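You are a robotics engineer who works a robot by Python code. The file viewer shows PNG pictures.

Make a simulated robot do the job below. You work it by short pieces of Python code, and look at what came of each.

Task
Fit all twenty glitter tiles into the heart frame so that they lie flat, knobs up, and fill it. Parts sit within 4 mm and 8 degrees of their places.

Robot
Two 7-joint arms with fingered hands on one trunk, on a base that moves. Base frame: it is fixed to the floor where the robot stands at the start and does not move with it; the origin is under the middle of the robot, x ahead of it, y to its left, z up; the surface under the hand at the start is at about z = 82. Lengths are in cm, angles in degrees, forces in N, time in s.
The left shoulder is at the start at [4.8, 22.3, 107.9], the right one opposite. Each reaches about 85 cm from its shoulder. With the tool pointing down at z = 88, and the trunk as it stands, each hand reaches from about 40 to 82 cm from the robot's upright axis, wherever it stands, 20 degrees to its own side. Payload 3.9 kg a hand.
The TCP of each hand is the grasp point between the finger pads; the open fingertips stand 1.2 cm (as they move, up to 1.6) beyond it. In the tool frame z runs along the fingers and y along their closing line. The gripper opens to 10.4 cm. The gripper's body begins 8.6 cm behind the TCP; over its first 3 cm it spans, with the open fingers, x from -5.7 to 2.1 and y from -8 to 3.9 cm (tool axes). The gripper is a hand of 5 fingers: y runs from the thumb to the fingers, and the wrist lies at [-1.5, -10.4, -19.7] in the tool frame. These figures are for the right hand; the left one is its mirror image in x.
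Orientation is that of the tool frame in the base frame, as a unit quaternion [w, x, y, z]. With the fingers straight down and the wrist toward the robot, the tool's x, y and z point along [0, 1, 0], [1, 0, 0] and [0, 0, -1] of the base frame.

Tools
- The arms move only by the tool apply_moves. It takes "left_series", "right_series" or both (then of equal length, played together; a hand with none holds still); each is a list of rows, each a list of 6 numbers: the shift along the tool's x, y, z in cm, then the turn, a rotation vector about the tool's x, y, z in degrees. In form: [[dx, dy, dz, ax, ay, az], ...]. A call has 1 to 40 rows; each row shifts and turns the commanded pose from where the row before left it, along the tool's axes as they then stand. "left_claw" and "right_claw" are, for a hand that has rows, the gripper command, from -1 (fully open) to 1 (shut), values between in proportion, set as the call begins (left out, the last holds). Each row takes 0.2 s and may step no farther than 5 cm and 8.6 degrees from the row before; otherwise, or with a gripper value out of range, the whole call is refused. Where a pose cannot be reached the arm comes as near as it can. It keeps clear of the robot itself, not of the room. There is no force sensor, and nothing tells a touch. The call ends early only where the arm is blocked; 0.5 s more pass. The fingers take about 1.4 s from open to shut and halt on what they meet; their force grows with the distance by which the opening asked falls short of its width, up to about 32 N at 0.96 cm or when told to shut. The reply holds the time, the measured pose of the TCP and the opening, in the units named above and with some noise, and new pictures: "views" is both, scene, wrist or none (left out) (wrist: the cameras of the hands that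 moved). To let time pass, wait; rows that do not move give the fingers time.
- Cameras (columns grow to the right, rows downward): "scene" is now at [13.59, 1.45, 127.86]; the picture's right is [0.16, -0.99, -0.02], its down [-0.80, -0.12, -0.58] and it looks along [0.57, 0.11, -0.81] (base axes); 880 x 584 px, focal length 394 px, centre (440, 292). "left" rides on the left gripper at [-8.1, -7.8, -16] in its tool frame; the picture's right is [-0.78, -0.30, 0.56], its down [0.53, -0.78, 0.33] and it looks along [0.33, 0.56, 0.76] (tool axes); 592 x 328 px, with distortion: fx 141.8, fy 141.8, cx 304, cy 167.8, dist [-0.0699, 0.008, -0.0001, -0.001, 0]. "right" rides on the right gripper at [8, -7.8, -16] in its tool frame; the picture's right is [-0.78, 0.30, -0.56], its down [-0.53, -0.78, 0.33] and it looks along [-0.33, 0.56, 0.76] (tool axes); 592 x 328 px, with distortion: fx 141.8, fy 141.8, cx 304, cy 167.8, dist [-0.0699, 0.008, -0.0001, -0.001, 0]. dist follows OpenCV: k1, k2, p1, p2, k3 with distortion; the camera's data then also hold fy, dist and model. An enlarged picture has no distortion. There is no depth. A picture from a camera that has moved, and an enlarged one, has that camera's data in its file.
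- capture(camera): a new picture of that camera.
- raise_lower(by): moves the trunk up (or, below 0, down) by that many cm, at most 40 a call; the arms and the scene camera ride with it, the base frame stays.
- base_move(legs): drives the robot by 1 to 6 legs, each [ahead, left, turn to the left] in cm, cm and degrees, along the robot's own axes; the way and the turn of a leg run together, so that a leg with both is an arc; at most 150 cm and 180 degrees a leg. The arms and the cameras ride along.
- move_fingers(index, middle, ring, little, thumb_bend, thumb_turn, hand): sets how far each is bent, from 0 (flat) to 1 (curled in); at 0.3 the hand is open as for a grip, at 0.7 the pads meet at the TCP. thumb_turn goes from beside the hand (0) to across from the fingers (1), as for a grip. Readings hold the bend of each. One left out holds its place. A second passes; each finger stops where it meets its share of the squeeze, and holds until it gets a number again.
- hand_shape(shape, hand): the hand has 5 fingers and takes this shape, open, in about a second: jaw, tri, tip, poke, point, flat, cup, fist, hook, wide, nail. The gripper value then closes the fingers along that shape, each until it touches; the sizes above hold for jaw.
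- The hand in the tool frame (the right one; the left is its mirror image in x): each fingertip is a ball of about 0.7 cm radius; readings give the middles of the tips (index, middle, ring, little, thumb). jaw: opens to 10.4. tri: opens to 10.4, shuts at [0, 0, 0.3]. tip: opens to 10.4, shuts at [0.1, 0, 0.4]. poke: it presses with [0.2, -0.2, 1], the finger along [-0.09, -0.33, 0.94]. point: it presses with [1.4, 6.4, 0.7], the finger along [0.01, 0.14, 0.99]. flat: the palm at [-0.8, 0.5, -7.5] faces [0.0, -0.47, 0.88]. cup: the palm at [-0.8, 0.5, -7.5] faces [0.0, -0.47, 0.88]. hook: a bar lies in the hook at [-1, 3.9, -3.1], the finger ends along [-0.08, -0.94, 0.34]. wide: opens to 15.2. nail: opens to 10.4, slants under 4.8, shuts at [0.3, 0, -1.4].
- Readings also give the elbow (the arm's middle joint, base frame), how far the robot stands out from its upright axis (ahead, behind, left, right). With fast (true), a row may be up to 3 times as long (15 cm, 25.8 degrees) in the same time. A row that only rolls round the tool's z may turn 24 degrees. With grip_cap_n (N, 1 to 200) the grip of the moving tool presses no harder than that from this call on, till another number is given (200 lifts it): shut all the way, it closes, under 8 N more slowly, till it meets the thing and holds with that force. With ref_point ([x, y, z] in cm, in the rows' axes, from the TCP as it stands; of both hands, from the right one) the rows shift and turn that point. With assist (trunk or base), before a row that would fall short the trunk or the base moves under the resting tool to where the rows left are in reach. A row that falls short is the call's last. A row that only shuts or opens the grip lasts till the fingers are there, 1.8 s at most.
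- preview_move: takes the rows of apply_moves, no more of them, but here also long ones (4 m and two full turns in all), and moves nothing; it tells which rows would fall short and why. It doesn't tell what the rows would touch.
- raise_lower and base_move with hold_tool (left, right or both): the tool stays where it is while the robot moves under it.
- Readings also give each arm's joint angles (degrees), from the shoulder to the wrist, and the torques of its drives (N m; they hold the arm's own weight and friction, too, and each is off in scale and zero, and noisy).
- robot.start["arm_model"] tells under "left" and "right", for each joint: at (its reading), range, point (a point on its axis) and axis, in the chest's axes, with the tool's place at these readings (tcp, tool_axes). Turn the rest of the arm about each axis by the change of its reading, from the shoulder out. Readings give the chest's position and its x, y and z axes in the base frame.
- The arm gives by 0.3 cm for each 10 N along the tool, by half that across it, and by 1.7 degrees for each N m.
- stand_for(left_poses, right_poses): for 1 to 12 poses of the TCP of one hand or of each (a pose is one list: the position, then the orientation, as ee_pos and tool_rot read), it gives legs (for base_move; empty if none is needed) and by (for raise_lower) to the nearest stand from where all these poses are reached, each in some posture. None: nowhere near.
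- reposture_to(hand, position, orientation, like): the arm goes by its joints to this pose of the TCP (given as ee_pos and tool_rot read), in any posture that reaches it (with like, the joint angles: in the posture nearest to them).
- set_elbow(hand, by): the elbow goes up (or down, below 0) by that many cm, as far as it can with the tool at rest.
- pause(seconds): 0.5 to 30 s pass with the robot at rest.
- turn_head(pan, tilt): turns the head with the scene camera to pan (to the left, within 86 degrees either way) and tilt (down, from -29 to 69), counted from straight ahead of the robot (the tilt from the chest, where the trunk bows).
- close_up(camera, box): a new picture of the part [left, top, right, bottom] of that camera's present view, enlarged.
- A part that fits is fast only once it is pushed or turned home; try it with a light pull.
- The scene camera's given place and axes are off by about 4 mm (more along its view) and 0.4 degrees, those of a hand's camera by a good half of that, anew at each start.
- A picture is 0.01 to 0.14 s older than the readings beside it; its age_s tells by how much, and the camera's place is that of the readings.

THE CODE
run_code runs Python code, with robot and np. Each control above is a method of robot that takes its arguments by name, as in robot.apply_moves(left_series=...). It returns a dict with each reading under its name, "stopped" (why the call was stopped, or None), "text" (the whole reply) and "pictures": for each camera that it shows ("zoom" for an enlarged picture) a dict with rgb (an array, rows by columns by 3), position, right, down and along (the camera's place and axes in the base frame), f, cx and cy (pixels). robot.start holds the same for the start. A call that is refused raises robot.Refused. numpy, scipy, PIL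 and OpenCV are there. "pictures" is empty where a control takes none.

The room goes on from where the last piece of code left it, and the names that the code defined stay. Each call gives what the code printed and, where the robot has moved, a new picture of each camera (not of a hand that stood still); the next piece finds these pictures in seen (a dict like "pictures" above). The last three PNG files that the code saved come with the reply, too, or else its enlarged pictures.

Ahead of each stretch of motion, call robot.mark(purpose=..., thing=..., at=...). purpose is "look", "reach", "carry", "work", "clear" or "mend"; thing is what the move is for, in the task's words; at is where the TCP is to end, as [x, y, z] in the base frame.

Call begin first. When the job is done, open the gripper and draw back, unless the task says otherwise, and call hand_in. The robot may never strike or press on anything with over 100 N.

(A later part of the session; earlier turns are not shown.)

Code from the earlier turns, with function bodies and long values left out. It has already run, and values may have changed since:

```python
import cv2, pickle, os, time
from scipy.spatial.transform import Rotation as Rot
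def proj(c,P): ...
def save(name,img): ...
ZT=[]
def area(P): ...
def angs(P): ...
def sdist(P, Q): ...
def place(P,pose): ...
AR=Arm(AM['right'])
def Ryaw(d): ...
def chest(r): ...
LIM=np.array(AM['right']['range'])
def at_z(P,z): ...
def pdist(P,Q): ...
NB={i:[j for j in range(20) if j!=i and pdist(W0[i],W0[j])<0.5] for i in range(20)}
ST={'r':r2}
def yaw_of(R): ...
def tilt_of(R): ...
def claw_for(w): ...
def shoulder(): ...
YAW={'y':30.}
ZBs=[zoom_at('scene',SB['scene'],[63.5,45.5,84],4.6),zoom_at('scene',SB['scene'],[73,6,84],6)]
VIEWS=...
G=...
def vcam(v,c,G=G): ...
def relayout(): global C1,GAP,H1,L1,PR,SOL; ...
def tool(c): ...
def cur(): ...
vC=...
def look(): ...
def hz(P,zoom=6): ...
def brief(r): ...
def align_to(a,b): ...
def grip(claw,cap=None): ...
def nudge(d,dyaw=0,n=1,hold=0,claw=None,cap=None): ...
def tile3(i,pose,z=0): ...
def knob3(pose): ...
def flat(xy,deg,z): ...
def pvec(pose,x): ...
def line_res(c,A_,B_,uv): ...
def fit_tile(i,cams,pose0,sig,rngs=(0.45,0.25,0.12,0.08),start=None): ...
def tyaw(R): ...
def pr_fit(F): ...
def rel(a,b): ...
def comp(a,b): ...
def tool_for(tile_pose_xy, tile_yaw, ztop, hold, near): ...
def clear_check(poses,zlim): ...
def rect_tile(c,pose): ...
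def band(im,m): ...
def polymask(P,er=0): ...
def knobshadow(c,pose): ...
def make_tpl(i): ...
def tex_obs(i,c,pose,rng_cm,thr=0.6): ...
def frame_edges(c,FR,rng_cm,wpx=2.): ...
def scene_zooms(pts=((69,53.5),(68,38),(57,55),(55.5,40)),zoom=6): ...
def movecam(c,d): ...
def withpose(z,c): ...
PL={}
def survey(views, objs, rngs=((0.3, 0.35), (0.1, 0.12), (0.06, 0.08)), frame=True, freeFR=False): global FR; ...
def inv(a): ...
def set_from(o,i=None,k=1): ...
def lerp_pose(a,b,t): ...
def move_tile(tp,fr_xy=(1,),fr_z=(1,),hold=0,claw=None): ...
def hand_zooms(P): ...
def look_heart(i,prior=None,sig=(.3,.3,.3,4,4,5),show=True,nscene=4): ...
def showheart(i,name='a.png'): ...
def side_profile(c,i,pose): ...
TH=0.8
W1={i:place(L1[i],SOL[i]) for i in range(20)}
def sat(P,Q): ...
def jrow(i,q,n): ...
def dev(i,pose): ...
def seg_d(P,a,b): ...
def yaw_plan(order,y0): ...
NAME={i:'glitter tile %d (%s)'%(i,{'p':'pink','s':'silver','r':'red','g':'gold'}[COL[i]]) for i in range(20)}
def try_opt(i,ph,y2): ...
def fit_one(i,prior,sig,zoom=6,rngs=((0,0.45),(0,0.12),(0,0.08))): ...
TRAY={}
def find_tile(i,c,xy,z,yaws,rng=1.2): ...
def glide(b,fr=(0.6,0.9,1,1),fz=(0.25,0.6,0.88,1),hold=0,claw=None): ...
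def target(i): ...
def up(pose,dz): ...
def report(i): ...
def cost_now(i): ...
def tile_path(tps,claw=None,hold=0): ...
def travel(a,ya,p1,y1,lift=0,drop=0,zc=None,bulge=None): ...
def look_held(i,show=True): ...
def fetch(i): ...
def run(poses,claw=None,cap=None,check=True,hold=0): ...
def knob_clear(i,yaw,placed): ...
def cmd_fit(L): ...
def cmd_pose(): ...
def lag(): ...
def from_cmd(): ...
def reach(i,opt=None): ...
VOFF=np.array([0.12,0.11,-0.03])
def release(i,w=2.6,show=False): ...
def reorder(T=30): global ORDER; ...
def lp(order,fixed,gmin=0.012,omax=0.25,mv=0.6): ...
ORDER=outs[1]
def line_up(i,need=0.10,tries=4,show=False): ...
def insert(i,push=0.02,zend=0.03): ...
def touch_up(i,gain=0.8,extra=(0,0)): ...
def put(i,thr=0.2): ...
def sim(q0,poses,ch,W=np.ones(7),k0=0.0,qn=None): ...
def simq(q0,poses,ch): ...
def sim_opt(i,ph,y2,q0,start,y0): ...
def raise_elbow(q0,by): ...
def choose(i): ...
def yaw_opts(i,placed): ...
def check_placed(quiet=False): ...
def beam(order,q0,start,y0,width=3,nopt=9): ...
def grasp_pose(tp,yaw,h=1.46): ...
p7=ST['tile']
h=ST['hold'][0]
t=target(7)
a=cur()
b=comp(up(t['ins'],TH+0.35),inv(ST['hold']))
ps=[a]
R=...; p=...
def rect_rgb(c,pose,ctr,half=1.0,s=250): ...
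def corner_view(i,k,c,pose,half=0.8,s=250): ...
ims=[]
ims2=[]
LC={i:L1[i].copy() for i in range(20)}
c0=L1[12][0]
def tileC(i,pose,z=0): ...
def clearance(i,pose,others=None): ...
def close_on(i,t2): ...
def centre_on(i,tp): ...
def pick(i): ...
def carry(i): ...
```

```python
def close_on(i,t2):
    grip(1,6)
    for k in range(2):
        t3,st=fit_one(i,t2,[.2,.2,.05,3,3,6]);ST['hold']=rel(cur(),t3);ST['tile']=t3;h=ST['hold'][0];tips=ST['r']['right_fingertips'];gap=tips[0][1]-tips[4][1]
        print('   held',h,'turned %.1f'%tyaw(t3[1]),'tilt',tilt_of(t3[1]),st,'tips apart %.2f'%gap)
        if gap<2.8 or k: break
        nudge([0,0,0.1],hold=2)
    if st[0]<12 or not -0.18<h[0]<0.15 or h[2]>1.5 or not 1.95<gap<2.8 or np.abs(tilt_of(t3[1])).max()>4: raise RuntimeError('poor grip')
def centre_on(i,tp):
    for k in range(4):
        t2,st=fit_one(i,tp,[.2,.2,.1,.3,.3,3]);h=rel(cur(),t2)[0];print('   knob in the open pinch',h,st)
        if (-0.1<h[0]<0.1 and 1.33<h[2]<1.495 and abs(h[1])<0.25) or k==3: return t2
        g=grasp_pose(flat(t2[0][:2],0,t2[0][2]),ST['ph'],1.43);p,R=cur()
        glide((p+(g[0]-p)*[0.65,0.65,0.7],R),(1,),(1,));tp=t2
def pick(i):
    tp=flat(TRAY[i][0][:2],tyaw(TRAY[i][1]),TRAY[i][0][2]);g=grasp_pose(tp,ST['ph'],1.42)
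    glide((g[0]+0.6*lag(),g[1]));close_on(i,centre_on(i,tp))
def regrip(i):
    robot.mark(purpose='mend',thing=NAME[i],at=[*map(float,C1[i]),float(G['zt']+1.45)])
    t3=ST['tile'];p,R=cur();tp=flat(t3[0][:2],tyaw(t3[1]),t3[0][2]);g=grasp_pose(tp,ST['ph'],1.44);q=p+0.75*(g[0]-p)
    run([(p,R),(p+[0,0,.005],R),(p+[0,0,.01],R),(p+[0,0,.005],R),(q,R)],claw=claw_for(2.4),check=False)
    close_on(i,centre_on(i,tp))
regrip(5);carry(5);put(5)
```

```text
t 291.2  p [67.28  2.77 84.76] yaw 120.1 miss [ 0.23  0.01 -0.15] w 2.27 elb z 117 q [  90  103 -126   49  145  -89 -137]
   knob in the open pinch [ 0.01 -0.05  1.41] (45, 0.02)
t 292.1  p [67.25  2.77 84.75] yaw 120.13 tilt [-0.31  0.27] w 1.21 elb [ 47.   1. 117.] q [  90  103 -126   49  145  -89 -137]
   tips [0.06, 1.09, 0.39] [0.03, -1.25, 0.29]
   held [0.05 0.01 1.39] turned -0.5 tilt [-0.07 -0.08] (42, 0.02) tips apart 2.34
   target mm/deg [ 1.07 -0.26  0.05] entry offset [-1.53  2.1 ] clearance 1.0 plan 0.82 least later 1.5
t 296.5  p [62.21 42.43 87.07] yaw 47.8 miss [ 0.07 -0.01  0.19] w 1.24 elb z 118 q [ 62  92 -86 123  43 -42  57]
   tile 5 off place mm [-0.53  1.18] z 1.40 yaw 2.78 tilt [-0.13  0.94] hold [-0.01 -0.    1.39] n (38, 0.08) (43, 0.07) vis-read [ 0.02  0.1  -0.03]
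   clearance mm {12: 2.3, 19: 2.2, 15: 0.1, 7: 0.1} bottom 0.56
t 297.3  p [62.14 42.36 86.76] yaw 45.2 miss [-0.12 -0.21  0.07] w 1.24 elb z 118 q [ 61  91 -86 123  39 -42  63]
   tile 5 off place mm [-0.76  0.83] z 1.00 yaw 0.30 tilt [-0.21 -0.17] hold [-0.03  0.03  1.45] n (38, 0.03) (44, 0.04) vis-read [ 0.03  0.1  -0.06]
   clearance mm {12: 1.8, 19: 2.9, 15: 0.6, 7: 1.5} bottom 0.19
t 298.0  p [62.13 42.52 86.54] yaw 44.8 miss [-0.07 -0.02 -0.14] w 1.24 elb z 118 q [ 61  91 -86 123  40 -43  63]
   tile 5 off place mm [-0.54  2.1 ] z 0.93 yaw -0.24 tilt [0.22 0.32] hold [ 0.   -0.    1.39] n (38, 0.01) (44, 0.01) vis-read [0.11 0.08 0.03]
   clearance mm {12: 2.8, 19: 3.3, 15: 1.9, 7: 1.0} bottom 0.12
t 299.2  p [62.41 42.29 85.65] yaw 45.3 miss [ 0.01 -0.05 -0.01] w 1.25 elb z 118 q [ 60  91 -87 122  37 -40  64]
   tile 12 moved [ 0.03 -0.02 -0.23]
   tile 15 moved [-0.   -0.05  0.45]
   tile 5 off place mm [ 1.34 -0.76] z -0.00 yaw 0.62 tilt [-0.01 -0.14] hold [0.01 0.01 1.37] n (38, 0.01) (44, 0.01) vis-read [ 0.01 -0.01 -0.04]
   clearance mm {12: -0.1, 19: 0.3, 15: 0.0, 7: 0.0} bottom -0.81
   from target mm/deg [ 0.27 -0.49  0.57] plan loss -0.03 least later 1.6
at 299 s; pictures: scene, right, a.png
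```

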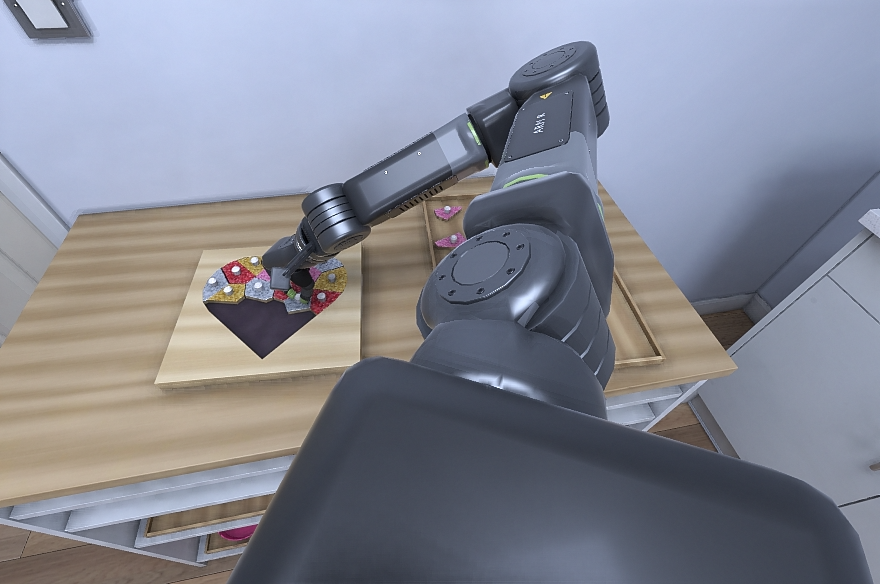

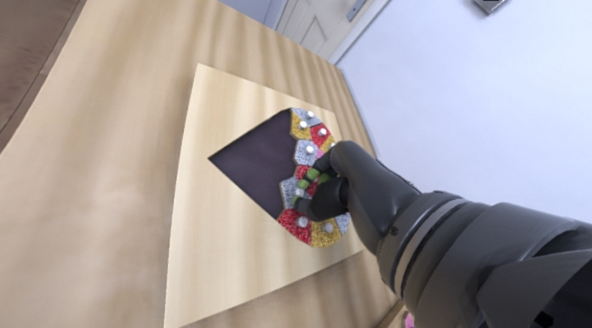

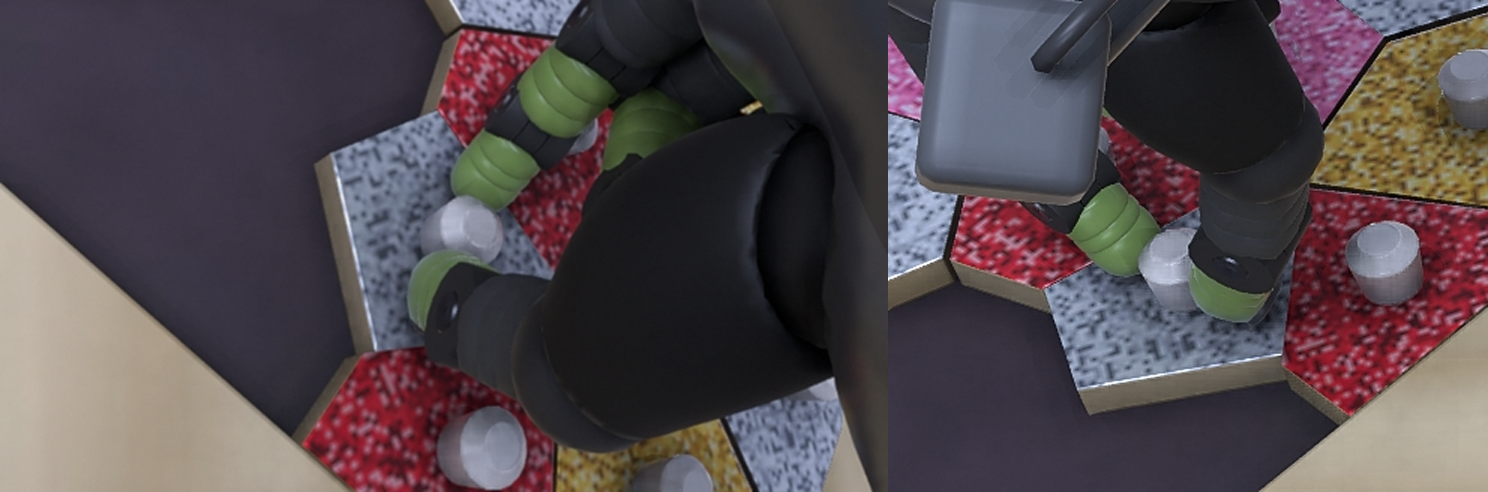

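```python
release(5,w=2.4,show=True)
def carry(i):
    t=target(i);ins=t['ins']
    tp,ty=tool_for(ins[0][:2],tyaw(ins[1])+0.3,G['zr']+TH+0.4,ST['hold'],ST['y2'])
    robot.mark(purpose='carry',thing=NAME[i],at=[*map(float,SOL[i][1]),float(G['zr']+1.45)])
    run(travel(cmd_pose(),YAW['y'],tp-VOFF,ty));YAW['y']=ty
    look_held(i,show=False);return report(i)
import itertools
fx={j:dev(j,PL[j]) for j in PL};rest=[j for j in ORDER if j not in PL];t0=time.time();R_=[]
def lp_fast(o_): return lp(list(o_),fx)
seen_=set()
for o_ in itertools.permutations(rest):
    key=tuple(o_.index(a)<o_.index(b) for a in rest for b in rest if a<b and b in NB[a])
    if key in seen_: continue
    seen_.add(key);v,pl,_=lp_fast(o_);R_.append((v,o_,[round(float(pl[i][2])*10,1) for i in o_]))
R_.sort(key=lambda t:t[0]);print(len(R_),time.time()-t0)
for x in R_[:8]: print(round(x[0],2),x[1],x[2])
print([ (round(x[0],2),x[2]) for x in R_ if list(x[1])==rest],lp(rest,fx)[0])
```

```text
t 301.3  p [62.45 42.25 85.72] yaw 45.3 miss [ 0.03 -0.03 -0.09] w 2.67 elb z 118 q [ 60  91 -87 122  38 -41  63]
t 302.5  p [62.33 42.17 88.11] yaw 45.3 miss [-0.13 -0.09  0.19] w 2.41 elb z 119 q [ 61  93 -84 124  43 -43  60]
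   tile 16 moved [ 0.04  0.05 -0.25]
   tile 6 moved [ 0.04  0.04 -0.05]
   tile 7 moved [ 0.05  0.05 -0.38]
   tile 5 off place mm [ 1.2  -0.81] z 0.00 yaw 0.71 tilt [-0.   -0.01] hold [ 0.01 -0.08  3.77] n (46, 0.01) (49, 0.01) vis-read [ 0.14  0.13 -0.09]
486 5.0165910720825195
0.62 (14, 18, 4, 0, 8, 13, 2) [1.9, 2.4, 1.8, 1.8, 2.1, 1.6, 1.8]
0.62 (14, 18, 4, 0, 8, 2, 13) [1.9, 2.4, 1.8, 2.1, 1.9, 1.8, 1.6]
0.63 (14, 18, 4, 0, 13, 8, 2) [1.9, 2.4, 1.8, 2.0, 1.6, 1.8, 2.0]
0.64 (14, 18, 4, 0, 2, 8, 13) [1.9, 2.4, 1.8, 2.0, 2.4, 1.6, 1.6]
0.65 (14, 18, 0, 2, 8, 4, 13) [1.9, 2.4, 2.2, 2.4, 1.9, 1.6, 1.6]
0.65 (14, 18, 4, 13, 8, 0, 2) [1.9, 2.4, 1.8, 1.6, 1.8, 1.7, 1.9]
0.65 (14, 18, 4, 8, 0, 2, 13) [1.9, 2.4, 1.8, 2.4, 1.6, 1.8, 1.5]
0.66 (14, 18, 4, 8, 13, 2, 0) [1.9, 2.4, 1.8, 2.4, 1.6, 1.9, 1.5]
[(0.64, [1.9, 2.4, 1.8, 2.0, 2.4, 1.6, 1.6])] 0.6410688716753592
at 302 s; pictures: scene, right, a.png
```

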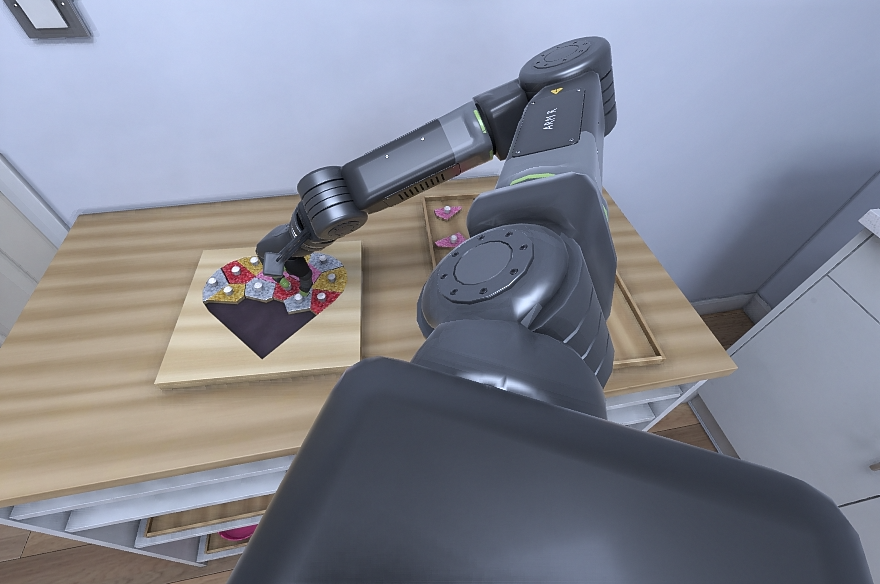

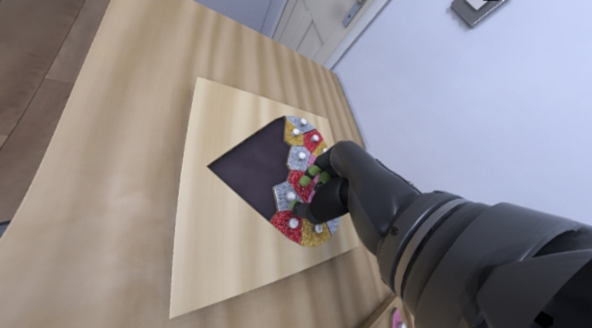

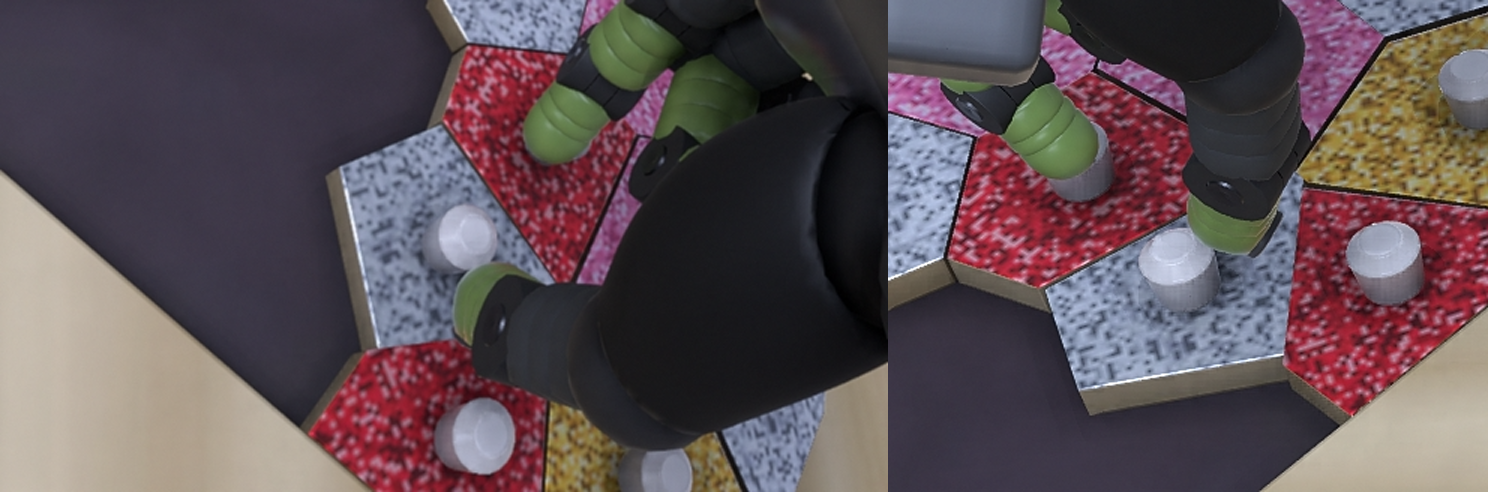

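```python
import inspect
print(ORDER, list(PL))
print(cur())
```

```text
[10, 12, 17, 19, 15, 16, 6, 9, 11, 3, 1, 7, 5, 14, 18, 4, 0, 2, 8, 13] [10, 12, 17, 19, 15, 16, 6, 9, 11, 3, 1, 7, 5]
(array([62.47, 42.3 , 88.02]), array([[-0.71,  0.7 , -0.  ],
       [ 0.7 ,  0.71,  0.02],
       [ 0.01,  0.01, -1.  ]]))
at 302 s; pictures: none, as the robot has not moved
```

```python
fetch(14);print('loss',put(14))
```

```text
plan (tile, pick, place, margin, joint, elbow min, elbow end, knobs) [(14.0, 60.0, 57.0, 10.0, 2.0, 118.0, 119.0, 2.0), (18.0, -120.0, 50.0, -6.0, 7.0, 116.0, 117.0, 2.0), (4.0, 80.0, 190.0, 20.0, 5.0, 115.0, 116.0, 2.0)]
t 306.5  p [48.37 -1.57 86.69] yaw 60.0 miss [ 0.18 -0.14  0.16] w 2.41 elb z 134 q [  44  133 -131  101   30   46   30]
   in tray: off [-0.11  0.45  0.93] mm, yaw 0.1 (40, 0.02)
   placed (mm,mm,deg): {10: (1.0, 0.0, -0.1), 12: (-0.3, -0.4, -0.3), 17: (0.3, -0.7, 0.3), 19: (1.1, -0.8, 0.0), 15: (0.1, 0.4, 0.6), 16: (0.2, -0.8, -0.0), 6: (-0.3, -1.4, -0.5), 9: (1.1, -1.6, -0.1), 11: (1.1, 0.2, -0.1), 3: (2.0, 0.6, -0.6), 1: (1.2, -0.3, -0.2), 7: (1.0, -0.4, -0.2), 5: (1.2, -0.8, 0.7)}
t 307.7  p [48.18 -1.46 84.77] yaw 60.0 miss [-0.09  0.02 -0.16] w 2.41 elb z 132 q [  47  132 -133  100   30   45   29]
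   knob in the open pinch [0.12 0.03 1.43] (30, 0.02)
t 308.1  p [48.05 -1.5  84.92] yaw 60.0 miss [-0.07 -0.08  0.15] w 2.41 elb z 132 q [  47  132 -133  100   30   45   29]
   knob in the open pinch [0.   0.06 1.5 ] (30, 0.04)
t 308.6  p [48.02 -1.31 84.74] yaw 60.0 miss [-0.04  0.17 -0.13] w 2.41 elb z 132 q [  47  132 -133  100   30   45   28]
   knob in the open pinch [-0.09 -0.05  1.36] (28, 0.03)
t 309.5  p [48.05 -1.36 84.78] yaw 59.98 tilt [0.25 0.05] w 0.86 elb [ 36.  -2. 132.] q [  47  132 -133  100   30   45   28]
   tips [0.14, 0.93, 0.49] [-0.05, -1.59, 0.28]
   held [-0.1  -0.21  1.42] turned 0.8 tilt [ 0.05 -0.02] (22, 0.03) tips apart 2.52
   target mm/deg [ 0.15 -0.58 -0.  ] entry offset [0.  2.6] clearance 1.6 plan 0.64 least later 1.6
t 314.0  p [58.6  43.11 86.89] yaw 56.5 miss [ 0.17 -0.2  -0.  ] w 0.71 elb z 119 q [ 42  92 -68 127  43 -40  53]
   tile 14 off place mm [2.83 1.64] z 1.19 yaw 2.86 tilt [0.04 0.41] hold [-0.2   0.    1.45] n (27, 0.02) (25, 0.03) vis-read [0.02 0.16 0.  ]
   clearance mm {-1: 2.7, 15: -0.1, 5: -1.0} bottom 0.37
t 314.9  p [58.43 43.06 86.75] yaw 53.5 miss [ 0.01 -0.17 -0.  ] w 0.71 elb z 119 q [ 42  92 -68 128  39 -41  58]
   tile 14 off place mm [1.44 0.78] z 1.02 yaw -0.03 tilt [-0.12 -0.17] hold [-0.21  0.01  1.47] n (27, 0.04) (25, 0.03) vis-read [ 0.04  0.12 -0.02]
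   clearance mm {-1: 2.1, 15: 0.7, 5: 0.7} bottom 0.21
t 315.5  p [58.36 43.22 86.79] yaw 53.5 miss [-0.02 -0.05  0.1 ] w 0.71 elb z 118 q [ 42  92 -68 128  39 -42  59]
   tile 14 off place mm [0.47 2.5 ] z 1.05 yaw -0.06 tilt [-0.02 -0.07] hold [-0.19 -0.02  1.42] n (27, 0.03) (25, 0.03) vis-read [ 0.05  0.14 -0.07]
   clearance mm {-1: 2.1, 15: 2.7, 5: 1.9} bottom 0.25
t 316.9  p [58.32 43.05 85.75] yaw 53.6 miss [-0.05  0.02  0.06] w 0.68 elb z 118 q [ 41  91 -69 128  37 -41  60]
   tile 14 off place mm [-0.27 -0.17] z -0.01 yaw -0.17 tilt [ 0.09 -0.14] hold [-0.2  -0.    1.44] n (27, 0.04) (25, 0.03) vis-read [-0.    0.04 -0.07]
   clearance mm {-1: 0.1, 15: 0.8, 5: 2.3} bottom -0.81
   from target mm/deg [-0.42  0.41 -0.17] plan loss 0.05 least later 1.6
loss 0.048536074904930615
at 317 s; pictures: scene, right, a.png
```

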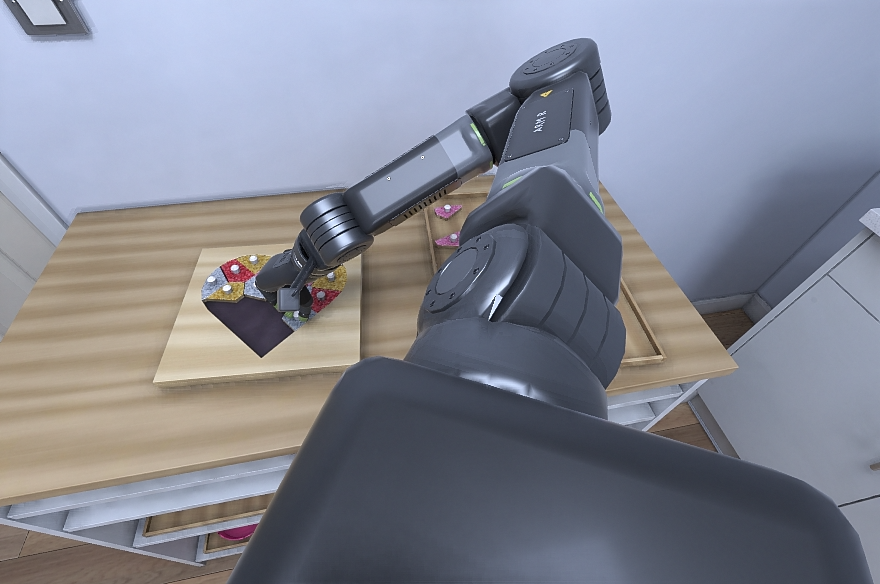

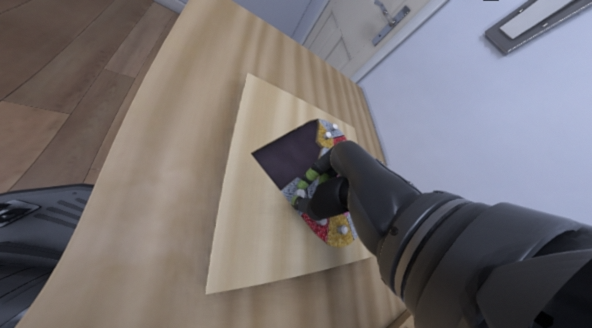

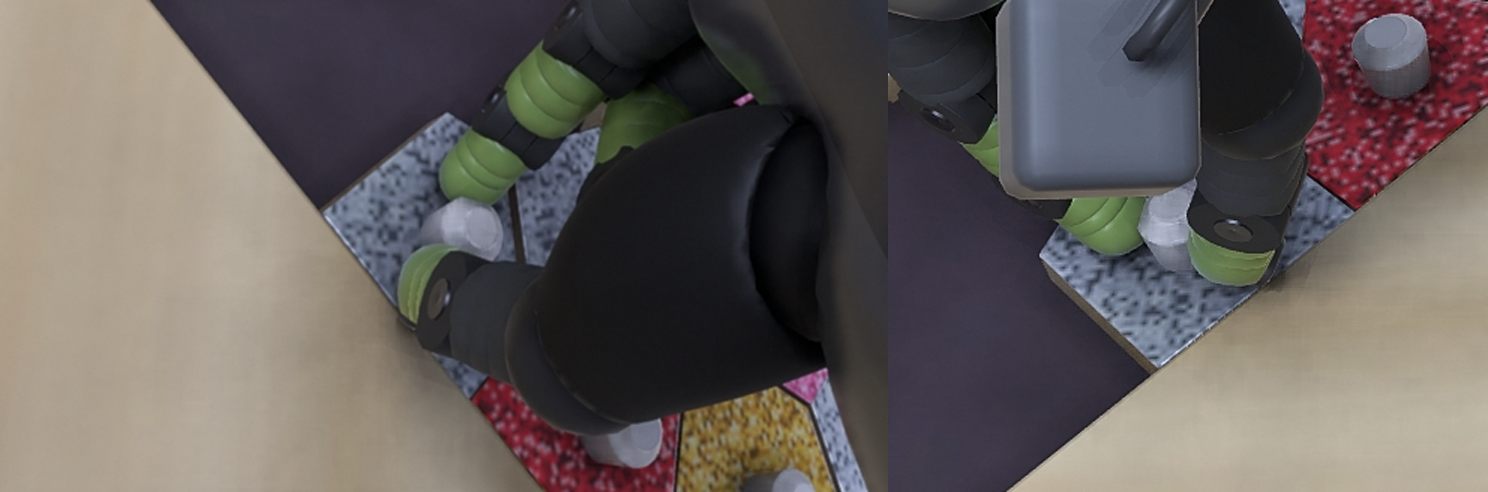

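```python
print(knob_clear(14,YAW['y'],list(PL)))
release(14)
```

```text
2.0
t 319.3  p [58.16 43.06 85.93] yaw 53.6 miss [-0.16 -0.03  0.1 ] w 2.42 elb z 118 q [ 41  91 -69 128  37 -41  60]
t 320.5  p [58.18 42.93 87.95] yaw 53.6 miss [ 0.02 -0.13 -0.18] w 2.42 elb z 119 q [ 42  93 -67 130  42 -42  56]
   tile 14 off place mm [ 0.15 -0.36] z -0.00 yaw -0.33 tilt [-0.   -0.02] hold [-0.2   0.12  3.69] n (44, 0.01) (39, 0.02) vis-read [ 0.11  0.05 -0.01]
at 321 s; pictures: scene, right, 1441_zoom.png, 1442_zoom.png, 1443_zoom.png
```

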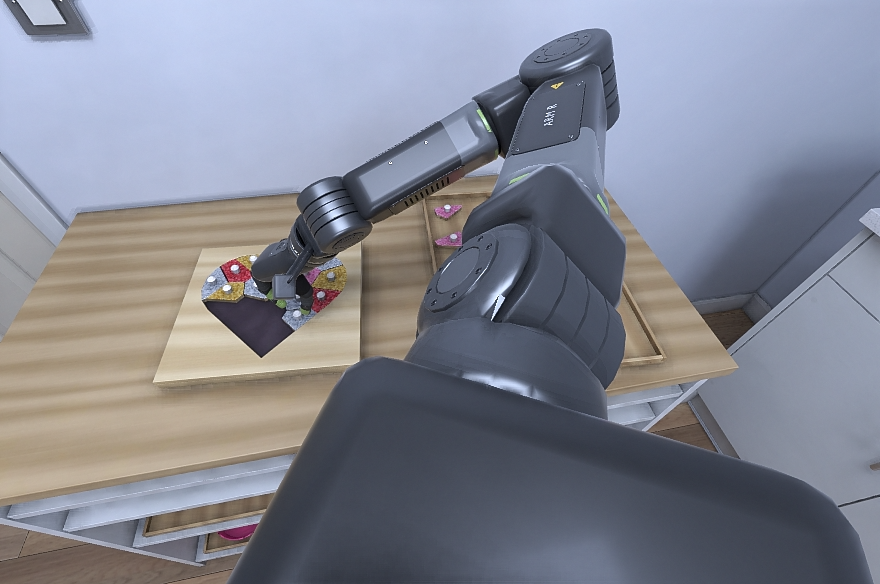

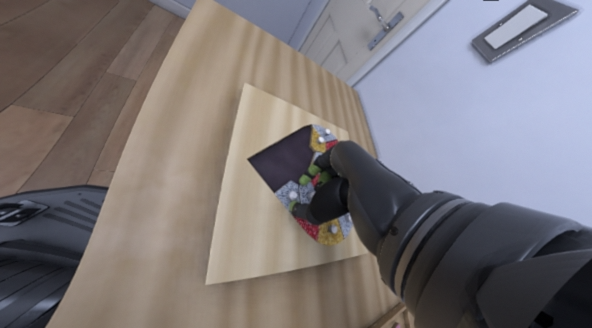

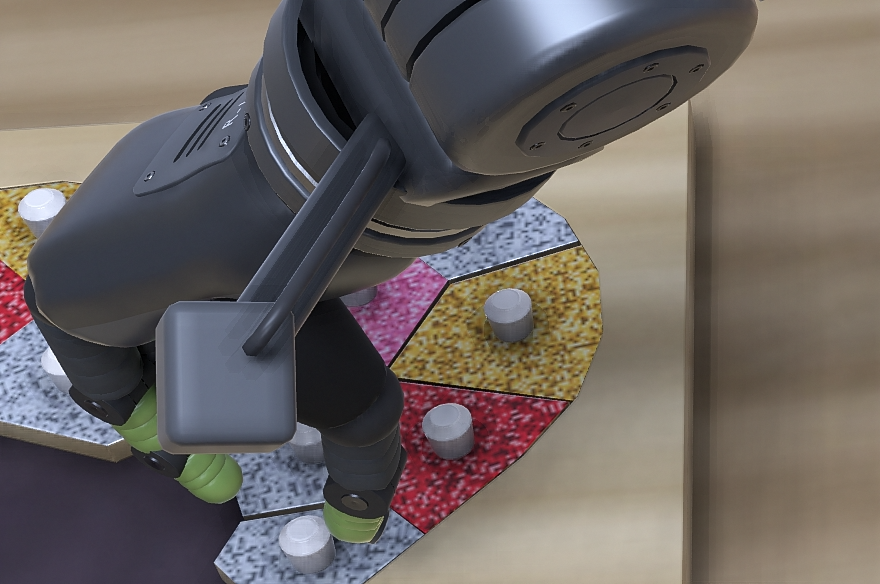

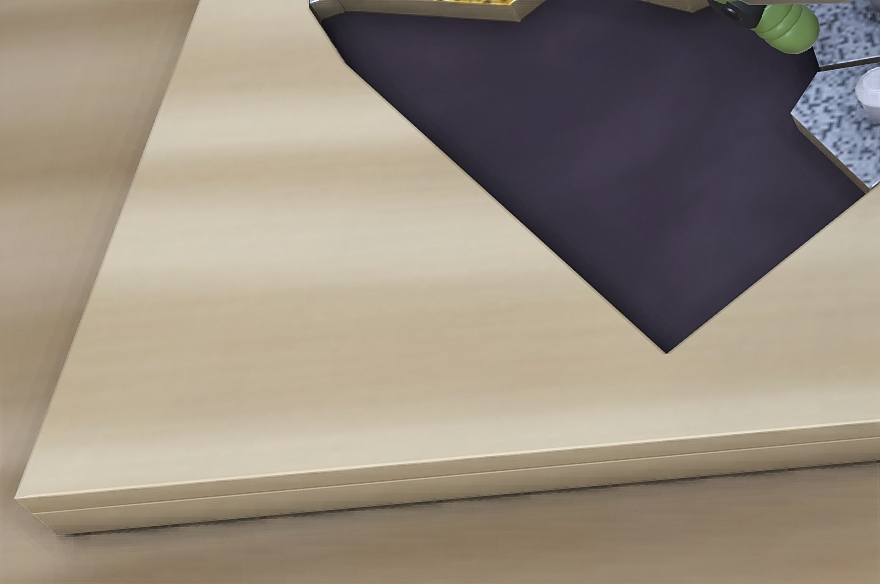

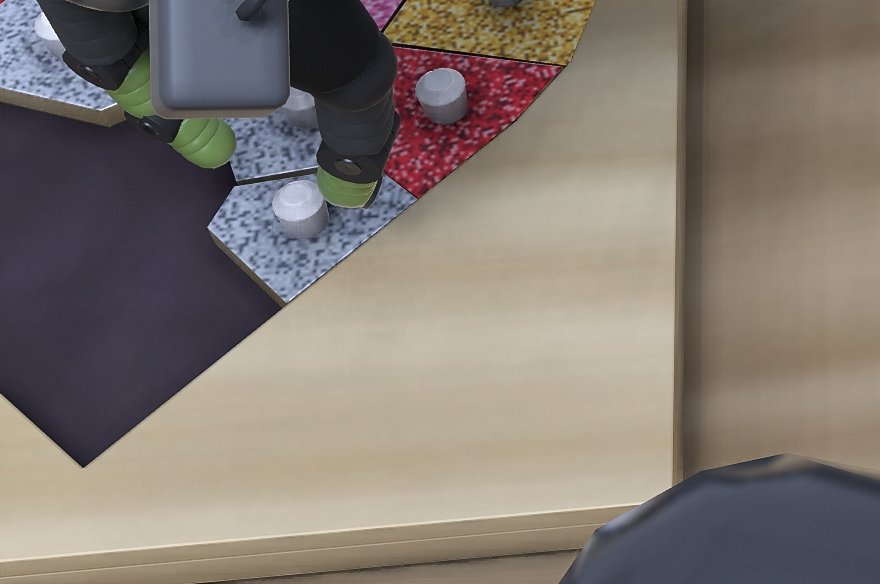

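```python
print(LIM)
print({i:(C1[i].round(1),SOL[i][1].round(1)) for i in ORDER if i not in PL})
q0=np.array(ST['r']['right_joint angles'],float)
i=18
for D in (170,-190):
  for ph in range(-180,260,10):
    y2=ph+D
    if not -150<y2<270: continue
    try: s=sim_opt(i,ph,y2,q0,cur(),YAW['y'])
    except Exception as e: print(ph,e);continue
    print(ph,y2,'m %.0f j%d ez %.0f n %d'%(s['m'],s['j'],s['ez'],s['n']),s['qp'].round(),s['q'].round(),round(knob_clear(i,y2,list(PL)),2))
```

```text
[[ -66.  170.]
 [ -23.  147.]
 [-147.  147.]
 [   2.  144.]
 [-164.  164.]
 [-115.  115.]
 [-172.  172.]]
{18: (array([39.7,  0.5]), array([56.5, 46.5])), 4: (array([68.3, 11. ]), array([56.4, 49.8])), 0: (array([77.4,  8.9]), array([64.9, 55.2])), 2: (array([73.5, -7.6]), array([64. , 50.8])), 8: (array([60.9, 13.2]), array([60.5, 52.2])), 13: (array([50.1,  6.7]), array([61.5, 47.2]))}
-180 -10 m -25 j7 ez 110 n 64 [  60.  134. -117.  116.  108.  -70.  197.] [  62.   64.  -79.  129.   39. -106.  122.] 1.64
-170 0 m -22 j7 ez 110 n 63 [  59.  133. -116.  119.  101.  -71.  194.] [  58.   68.  -76.  131.   35. -100.  112.] 2.0
-160 10 m -20 j7 ez 111 n 62 [  58.  133. -116.  123.   95.  -71.  192.] [ 54.  71. -73. 133.  33. -93. 103.] 2.0
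-150 20 m -18 j7 ez 112 n 60 [  57.  132. -116.  126.   87.  -72.  190.] [ 53.  75. -72. 133.  32. -83.  94.] 2.0
-140 30 m -15 j7 ez 113 n 59 [  57.  132. -116.  130.   80.  -72.  187.] [ 51.  79. -71. 134.  32. -74.  85.] 2.0
-130 40 m -13 j7 ez 114 n 58 [  57.  132. -118.  133.   71.  -73.  185.] [ 51.  82. -71. 133.  34. -64.  75.] 2.0
-120 50 m -10 j7 ez 115 n 57 [  57.  133. -120.  136.   63.  -73.  182.] [ 49.  85. -70. 131.  38. -54.  64.] 2.0
-110 60 m -6 j7 ez 116 n 56 [  58.  134. -122.  139.   53.  -73.  178.] [ 46.  87. -66. 129.  45. -46.  50.] 1.84
-100 70 m -4 j4 ez 116 n 54 [  59.  136. -126.  141.   43.  -74.  173.] [ 37.  88. -57. 126.  56. -40.  32.] 1.44
-90 80 m -10 j4 ez 114 n 53 [  61.  138. -130.  143.   33.  -73.  167.] [ 10.  87. -28. 123.  69. -39.  11.] 1.04
-80 90 m -13 j4 ez 120 n 52 [  63.  142. -134.  144.   23.  -72.  159.] [-34. 125.  -8. 119.  35.   3.  58.] 0.67
-70 100 m -14 j4 ez 120 n 51 [  66.  147. -138.  145.   14.  -68.  150.] [-36. 125.  -7. 115.   9.  11.  77.] 0.36
-60 110 m -13 j4 ez 120 n 49 [  68.  154. -140.  144.    6.  -63.  139.] [-38. 123.  -2. 111.  -7.  20.  85.] 0.15
-50 120 m -16 j2 ez 120 n 48 [  70.  160. -141.  143.    1.  -55.  127.] [-42. 119.   5. 107. -20.  30.  88.] 0.08
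-40 130 m -22 j2 ez 120 n 47 [  72.  167. -140.  141.   -1.  -45.  113.] [-47. 116.  14. 103. -27.  39.  87.] 0.17
-30 140 m -28 j2 ez 120 n 47 [  75.  173. -139.  139.    1.  -35.   98.] [-52. 117.  20. 100. -28.  47.  80.] 0.39
-20 150 m -30 j2 ez 120 n 47 [  75.  176. -138.  136.    4.  -24.   86.] [-57. 119.  25.  96. -30.  54.  74.] 0.71
-10 160 m -30 j2 ez 120 n 48 [  74.  176. -137.  133.   12.  -15.   71.] [-58. 123.  25.  93. -28.  59.  66.] 1.09
0 170 m -28 j2 ez 120 n 48 [  72.  174. -137.  130.   18.   -5.   59.] [-61. 126.  26.  91. -28.  64.  59.] 1.48
10 180 m -24 j2 ez 120 n 47 [  69.  170. -138.  126.   10.    4.   62.] [-64. 128.  30.  88. -32.  70.  54.] 1.89
20 190 m -21 j2 ez 120 n 47 [  67.  166. -139.  123.   11.   12.   56.] [-65. 131.  31.  87. -34.  74.  47.] 2.0
30 200 m -16 j2 ez 120 n 47 [  64.  161. -140.  120.   14.   20.   47.] [-66. 134.  32.  86. -37.  77.  41.] 2.0
40 210 m -12 j2 ez 120 n 46 [  61.  156. -140.  117.   14.   27.   42.] [-66. 136.  32.  86. -40.  80.  35.] 2.0
50 220 m -7 j2 ez 120 n 46 [  59.  151. -140.  114.   14.   33.   36.] [-66. 139.  32.  87. -43.  81.  29.] 2.0
60 230 m -2 j2 ez 120 n 46 [  55.  145. -141.  111.   17.   39.   28.] [-64. 143.  27.  88. -44.  80.  22.] 2.0
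70 240 m -1 j1 ez 120 n 46 [  51.  140. -140.  109.   17.   44.   22.] [-63. 146.  26.  90. -47.  80.  16.] 1.98
80 250 m -3 j2 ez 120 n 46 [  47.  136. -139.  107.   16.   47.   16.] [-62. 149.  23.  93. -50.  78.  10.] 1.6
90 260 m -9 j2 ez 120 n 46 [  39.  130. -136.  106.   19.   51.    6.] [-59. 155.  18.  96. -49.  73.   2.] 1.19
50 -140 m -49 j7 ez 116 n 49 [  59.  151. -140.  114.   14.   33.   36.] [  95.   53. -114.   87.  118.  -96.  221.] 2.0
60 -130 m -42 j7 ez 115 n 49 [  55.  145. -141.  111.   17.   39.   28.] [  96.   51. -116.   88.  115.  -98.  214.] 2.0
70 -120 m -37 j7 ez 116 n 49 [  51.  140. -140.  109.   17.   44.   22.] [  95.   50. -114.   90.  110. -101.  208.] 1.98
80 -110 m -31 j7 ez 116 n 49 [  47.  136. -139.  107.   16.   47.   16.] [  94.   50. -113.   93.  105. -103.  203.] 1.6
90 -100 m -25 j7 ez 115 n 49 [  39.  130. -136.  106.   19.   51.    6.] [  96.   49. -115.   96.  101. -103.  197.] 1.19
100 -90 m -19 j7 ez 116 n 49 [  33.  126. -133.  105.   19.   53.   -0.] [  94.   49. -113.   99.   95. -105.  191.] 0.78
110 -80 m -69 j2 ez 120 n 49 [  22.  121. -127.  105.   21.   55.   -9.] [-71. 216. -45. 103. 215. -52. 102.] 0.43
120 -70 m -135 j5 ez 120 n 49 [  15.  119. -121.  105.   18.   54.  -15.] [-54. 165.  10. 107. 299.  60. -11.] 0.19
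130 -60 m -135 j5 ez 120 n 49 [   7.  118. -114.  106.   16.   53.  -19.] [-52. 173.   4. 110. 299.  50. -16.] 0.11
140 -50 m -137 j5 ez 120 n 49 [  -4.  118. -105.  107.   15.   51.  -26.] [-51. 183.  -3. 115. 300.  37. -23.] 0.21
150 -40 m -130 j5 ez 120 n 50 [-10. 118. -99. 109.  11.  48. -30.] [-51. 189.  -7. 118. 294.  28. -22.] 0.46
160 -30 m -95 j5 ez 120 n 52 [-20. 119. -91. 111.  10.  44. -36.] [-64. 221. -37. 122. 254. -14.  25.] 0.83
170 -20 m -85 j5 ez 120 n 53 [-22. 121. -87. 113.   4.  39. -37.] [-51. 196. -14. 126. 249.  17.   9.] 1.24
180 -10 m -76 j5 ez 120 n 54 [  63.  135. -117.  116.  106.  -73. -162.] [-49. 160.   6. 129. 240.  51. -15.] 1.64
190 0 m -64 j5 ez 120 n 55 [  60.  133. -116.  119.  101.  -72. -166.] [-48. 163.   1. 131. 228.  46. -12.] 2.0
200 10 m -49 j5 ez 120 n 56 [  57.  132. -115.  123.   95.  -70. -168.] [-47. 165.  -4. 133. 213.  43.  -8.] 2.0
210 20 m -34 j5 ez 120 n 58 [  53.  131. -114.  126.   89.  -68. -170.] [-47. 166.  -8. 134. 198.  41.  -3.] 2.0
220 30 m -21 j5 ez 120 n 59 [  51.  130. -114.  130.   81.  -67. -172.] [-46. 163. -11. 134. 185.  41.  -5.] 2.0
230 40 m -6 j7 ez 114 n 60 [  48.  130. -114.  133.   73.  -66. -173.] [ 46.  82. -66. 133.  34. -64.  75.] 2.0
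240 50 m -8 j7 ez 115 n 61 [  46.  129. -115.  136.   64.  -65. -174.] [ 43.  85. -63. 131.  39. -55.  63.] 2.0
250 60 m -10 j7 ez 116 n 62 [  44.  129. -117.  139.   54.  -64. -175.] [ 45.  87. -66. 129.  45. -46.  50.] 1.84
at 321 s; pictures: none, as the robot has not moved
```

```python
for ph in (-140,-130,-120,-115,-110,-105,-100,-95,-90,20,30,40,50,60,70,80):
    print(ph,ph+170,try_opt(18,ph,ph+170))
print(shoulder())
```

```text
-140 30 (False, '15|right hand would fall short: row 13, 14, 15, 16, 17 (row 13: joint 2, 7 at its end (1 is at the shoulder); short by 2.0 cm and 5.0 degrees; another po')
-130 40 (True, '14|every row is in reach')
-120 50 (True, '14|every row is in reach')
-115 55 (True, '13|every row is in reach')
-110 60 (True, '13|every row is in reach')
-105 65 (True, '13|every row is in reach')
-100 70 (False, '12|right hand would fall short: row 9, 10, 11, 14, 15 (row 9: joint 4 at its end (1 is at the shoulder); short by 3.9 cm and 10.0 degrees; another postur')
-95 75 (False, '12|right hand would fall short: row 9, 10, 11, 14, 15, 16 (row 9: joint 4 at its end (1 is at the shoulder); short by 5.2 cm and 13.0 degrees; another po')
-90 80 (False, '12|right hand would fall short: row 7, 8, 9, 10, 11, 12, 13, 14, 15, 16 (row 7: joint 4 at its end (1 is at the shoulder); short by 1.9 cm and 5.0 degree')
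20 190 (False, '9|right hand would fall short: row 6, 7, 8, 9, 10, 11, 12, 13, 14, 17, 18, 19, 20, 21, 22, 23, 24, 25 (row 6: joint 2, 7 at its end (1 is at the shoulde')
30 200 (True, '9|every row is in reach')
40 210 (True, '8|every row is in reach')
50 220 (True, '8|every row is in reach')
60 230 (True, '8|every row is in reach')
70 240 (True, '8|every row is in reach')
80 250 (True, '8|every row is in reach')
[ 25.83  25.77 118.53]
at 321 s; pictures: scene
```

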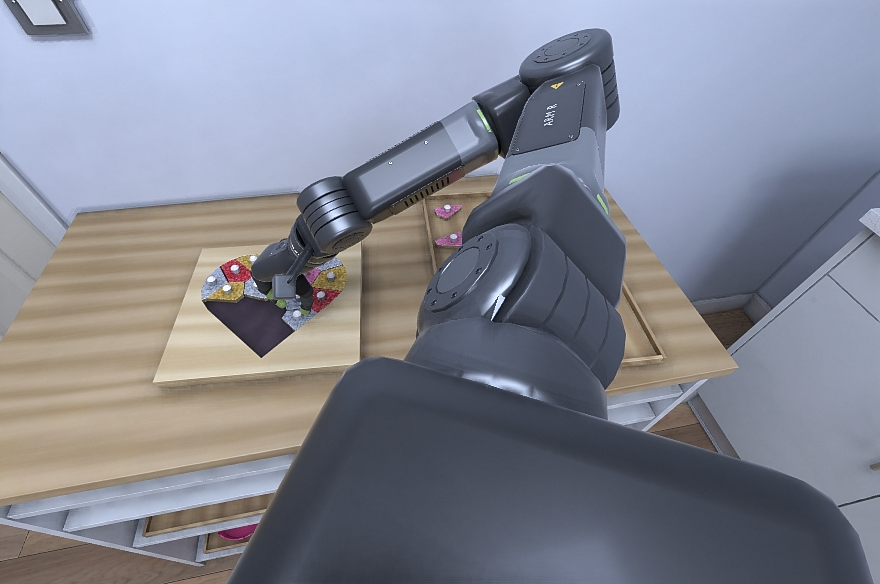

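```python
def simq_lim(q0,poses,ch,mg=2.0):
    cp,cR=ch;q=np.radians(q0);E=[];Q=[];ERR=[];lo=np.radians(LIM[:,0]+mg);hi=np.radians(LIM[:,1]-mg)
    p_,R_=AR.fk(q);off=cR.T@(poses[0][0]-cp)-p_
    for a,b in zip(poses[:-1],poses[1:]):
        for t in (0.5,1):
            p,R=lerp_pose(a,b,t);p=cR.T@(p-cp)-off;R=cR.T@R
            for it in range(4):
                pp,RR,P,A_=AR.fk(q,True);e=np.r_[p-pp,20*Rot.from_matrix(R@RR.T).as_rotvec()];J=np.vstack([np.cross(A_,pp-P).T,20*A_.T])
                free=np.ones(7,bool);dq=np.zeros(7)
                for _ in range(4):
                    Jf=J[:,free];ee=e-J[:,~free]@dq[~free]
                    dq[free]=Jf.T@np.linalg.solve(Jf@Jf.T+0.05*np.eye(6),ee)
                    v=free&((q+dq<lo)|(q+dq>hi))
                    if not v.any():break
                    dq[v]=np.clip(q+dq,lo,hi)[v]-q[v];free&=~v
                dq*=min(1,0.3/max(np.abs(dq).max(),1e-9))
                q=q+dq
        pp,RR=AR.fk(q);ERR.append(np.linalg.norm(p-pp))
        E.append(cp+cR@P[3]);Q.append(np.degrees(q))
    return np.array(Q),np.array(E),np.array(ERR)
def sim_opt2(i,ph,y2,q0,start,y0):
    a=travel(start,y0,[*C1[i],G['zt']+3.2],ph);g=(np.r_[C1[i],G['zt']+1.5],Ryaw(ph))
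    b=travel(g,ph,[*SOL[i][1],G['zr']+2.65],y2);e=(np.r_[SOL[i][1],G['zr']+1.45],Ryaw(y2));e2=up(e,2.4)
    Q,E,ER=simq_lim(q0,a+b+[e,e2],chest(ST['r']))
    m=np.minimum(Q-LIM[:,0],LIM[:,1]-Q);m[:,3]=np.minimum(Q[:,3]-15,2.5*(144-Q[:,3]))
    return dict(m=m.min(),j=m.min(0).argmin()+1,ez=E[:,2].min(),q=Q[-1],E=E[-1],end=e2,n=len(a)+len(b),qp=Q[len(a)-1],ep=E[len(a)-1],err=ER.max(),dq=np.abs(np.diff(Q,axis=0)).max(),mp=m[len(a)-1].min(),me=m[-2].min(),nl=(m.min(1)<2.5).sum(),Q=Q)
for ph in (-130,-120,-115,-110,-105,30,40,50,60,70,80):
    s=sim_opt2(18,ph,ph+170,q0,cur(),YAW['y'])
    print(ph,ph+170,'err %.2f dq %.0f ez %.0f n %d mp %.0f me %.0f nl %d'%(s['err'],s['dq'],s['ez'],s['n'],s['mp'],s['me'],s['nl']),s['qp'].round(),s['ep'].round(),s['q'].round(),s['E'].round())
```

```text
-130 40 err 0.54 dq 12 ez 116 n 58 mp 2 me 33 nl 12 [  86.  145. -122.  131.   65.  -97.  170.] [ 25.  -7. 120.] [ 77.  83. -99. 133.  34. -62.  79.] [ 55.  10. 117.]
-120 50 err 0.03 dq 8 ez 116 n 57 mp 2 me 37 nl 10 [  82.  145. -125.  136.   57.  -93.  170.] [ 26.  -7. 122.] [ 67.  85. -88. 131.  38. -54.  65.] [ 54.   9. 117.]
-115 55 err 0.00 dq 9 ez 116 n 56 mp 2 me 39 nl 10 [  76.  142. -125.  137.   54.  -88.  170.] [ 27.  -7. 124.] [ 64.  86. -85. 130.  41. -49.  58.] [ 53.   8. 117.]
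-110 60 err 0.33 dq 9 ez 117 n 56 mp 2 me 42 nl 5 [  72.  141. -126.  139.   51.  -84.  170.] [ 28.  -6. 126.] [ 72.  87. -93. 129.  45. -45.  51.] [ 53.   8. 117.]
-105 65 err 0.69 dq 10 ez 116 n 55 mp 5 me 34 nl 9 [  72.  142. -127.  140.   47.  -84.  166.] [ 28.  -6. 126.] [  90.   88. -111.  128.   49.  -41.   43.] [ 53.   8. 118.]
30 200 err 0.42 dq 37 ez 120 n 47 mp 2 me 2 nl 21 [  50.  145. -145.  120.   59.   32.   11.] [ 28.  -3. 135.] [-59. 145.  14.  86. -20.  71.  29.] [ 56.  33. 130.]
40 210 err 0.16 dq 21 ez 120 n 46 mp 2 me 2 nl 18 [  51.  145. -145.  117.   45.   34.   16.] [ 28.  -3. 134.] [-61. 145.  18.  86. -27.  74.  26.] [ 56.  34. 129.]
50 220 err 0.40 dq 17 ez 120 n 46 mp 3 me 2 nl 12 [  50.  142. -144.  114.   38.   39.   16.] [ 30.  -3. 134.] [-62. 145.  21.  87. -35.  77.  23.] [ 56.  34. 129.]
60 230 err 0.59 dq 11 ez 120 n 46 mp 5 me 2 nl 10 [  51.  141. -142.  111.   26.   41.   20.] [ 30.  -3. 134.] [-63. 145.  24.  88. -41.  79.  20.] [ 56.  34. 129.]
70 240 err 0.73 dq 13 ez 120 n 46 mp 7 me 2 nl 6 [  51.  140. -140.  109.   17.   44.   22.] [ 31.  -3. 133.] [-64. 145.  27.  90. -48.  81.  16.] [ 56.  34. 128.]
80 250 err 0.81 dq 12 ez 120 n 46 mp 8 me 2 nl 7 [  47.  136. -139.  107.   16.   47.   16.] [ 34.  -2. 133.] [-64. 145.  29.  93. -54.  82.  13.] [ 56.  35. 128.]
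at 321 s; pictures: none, as the robot has not moved
```

```python
reach(18,opt=(-115,55));check_placed();pick(18);carry(18)
```

```text
t 326.2  p [39.72  0.35 86.43] yaw -115.1 miss [ 0.03 -0.19 -0.1 ] w 2.42 elb z 128 q [  66  140 -120  139   58  -81  173]
   in tray: off [-0.79 -1.17  0.09] mm, yaw -0.1 (42, 0.02)
   placed (mm,mm,deg): {10: (0.9, -0.0, -0.1), 12: (-0.3, -0.4, -0.3), 17: (0.3, -0.7, 0.3), 19: (1.1, -0.8, 0.0), 15: (0.1, 0.4, 0.6), 16: (0.2, -0.8, -0.0), 6: (-0.3, -1.3, -0.5), 9: (1.1, -1.6, -0.1), 11: (1.1, 0.2, -0.1), 3: (2.0, 0.6, -0.6), 1: (1.2, -0.3, -0.2), 7: (1.0, -0.4, -0.2), 5: (1.2, -0.8, 0.7), 14: (0.1, -0.3, -0.3)}
t 328.3  p [39.78  0.65 84.67] yaw -114.8 miss [ 0.14  0.32 -0.04] w 2.43 elb z 125 q [  73  139 -125  137   55  -86  173]
   knob in the open pinch [-0.03  0.23  1.35] (39, 0.02)
t 329.2  p [39.68  0.62 84.87] yaw -114.96 tilt [ 0.06 -0.25] w 0.44 elb [ 29.  -6. 125.] q [  73  140 -125  137   55  -86  173]
   tips [0.15, 0.88, 0.52] [-0.06, -1.72, 0.46]
   held [-0.09 -0.15  1.54] turned -0.2 tilt [0.63 0.34] (28, 0.04) tips apart 2.60
Traceback (most recent call last):
  File "code97", line 1, in <module>
    reach(18,opt=(-115,55));check_placed();pick(18);carry(18)
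                                           ~~~~^^^^
  File "code89", line 18, in pick
    glide((g[0]+0.6*lag(),g[1]));close_on(i,centre_on(i,tp))
                                 ~~~~~~~~^^^^^^^^^^^^^^^^^^^
  File "code89", line 9, in close_on
    if st[0]<12 or not -0.18<h[0]<0.15 or h[2]>1.5 or not 1.95<gap<2.8 or np.abs(tilt_of(t3[1])).max()>4: raise RuntimeError('poor grip')
                                                                                                          ^^^^^^^^^^^^^^^^^^^^^^^^^^^^^^^
RuntimeError: poor grip
at 329 s; pictures: scene, right, 1470_zoom.png, 1473_zoom.png, 1476_zoom.png
```

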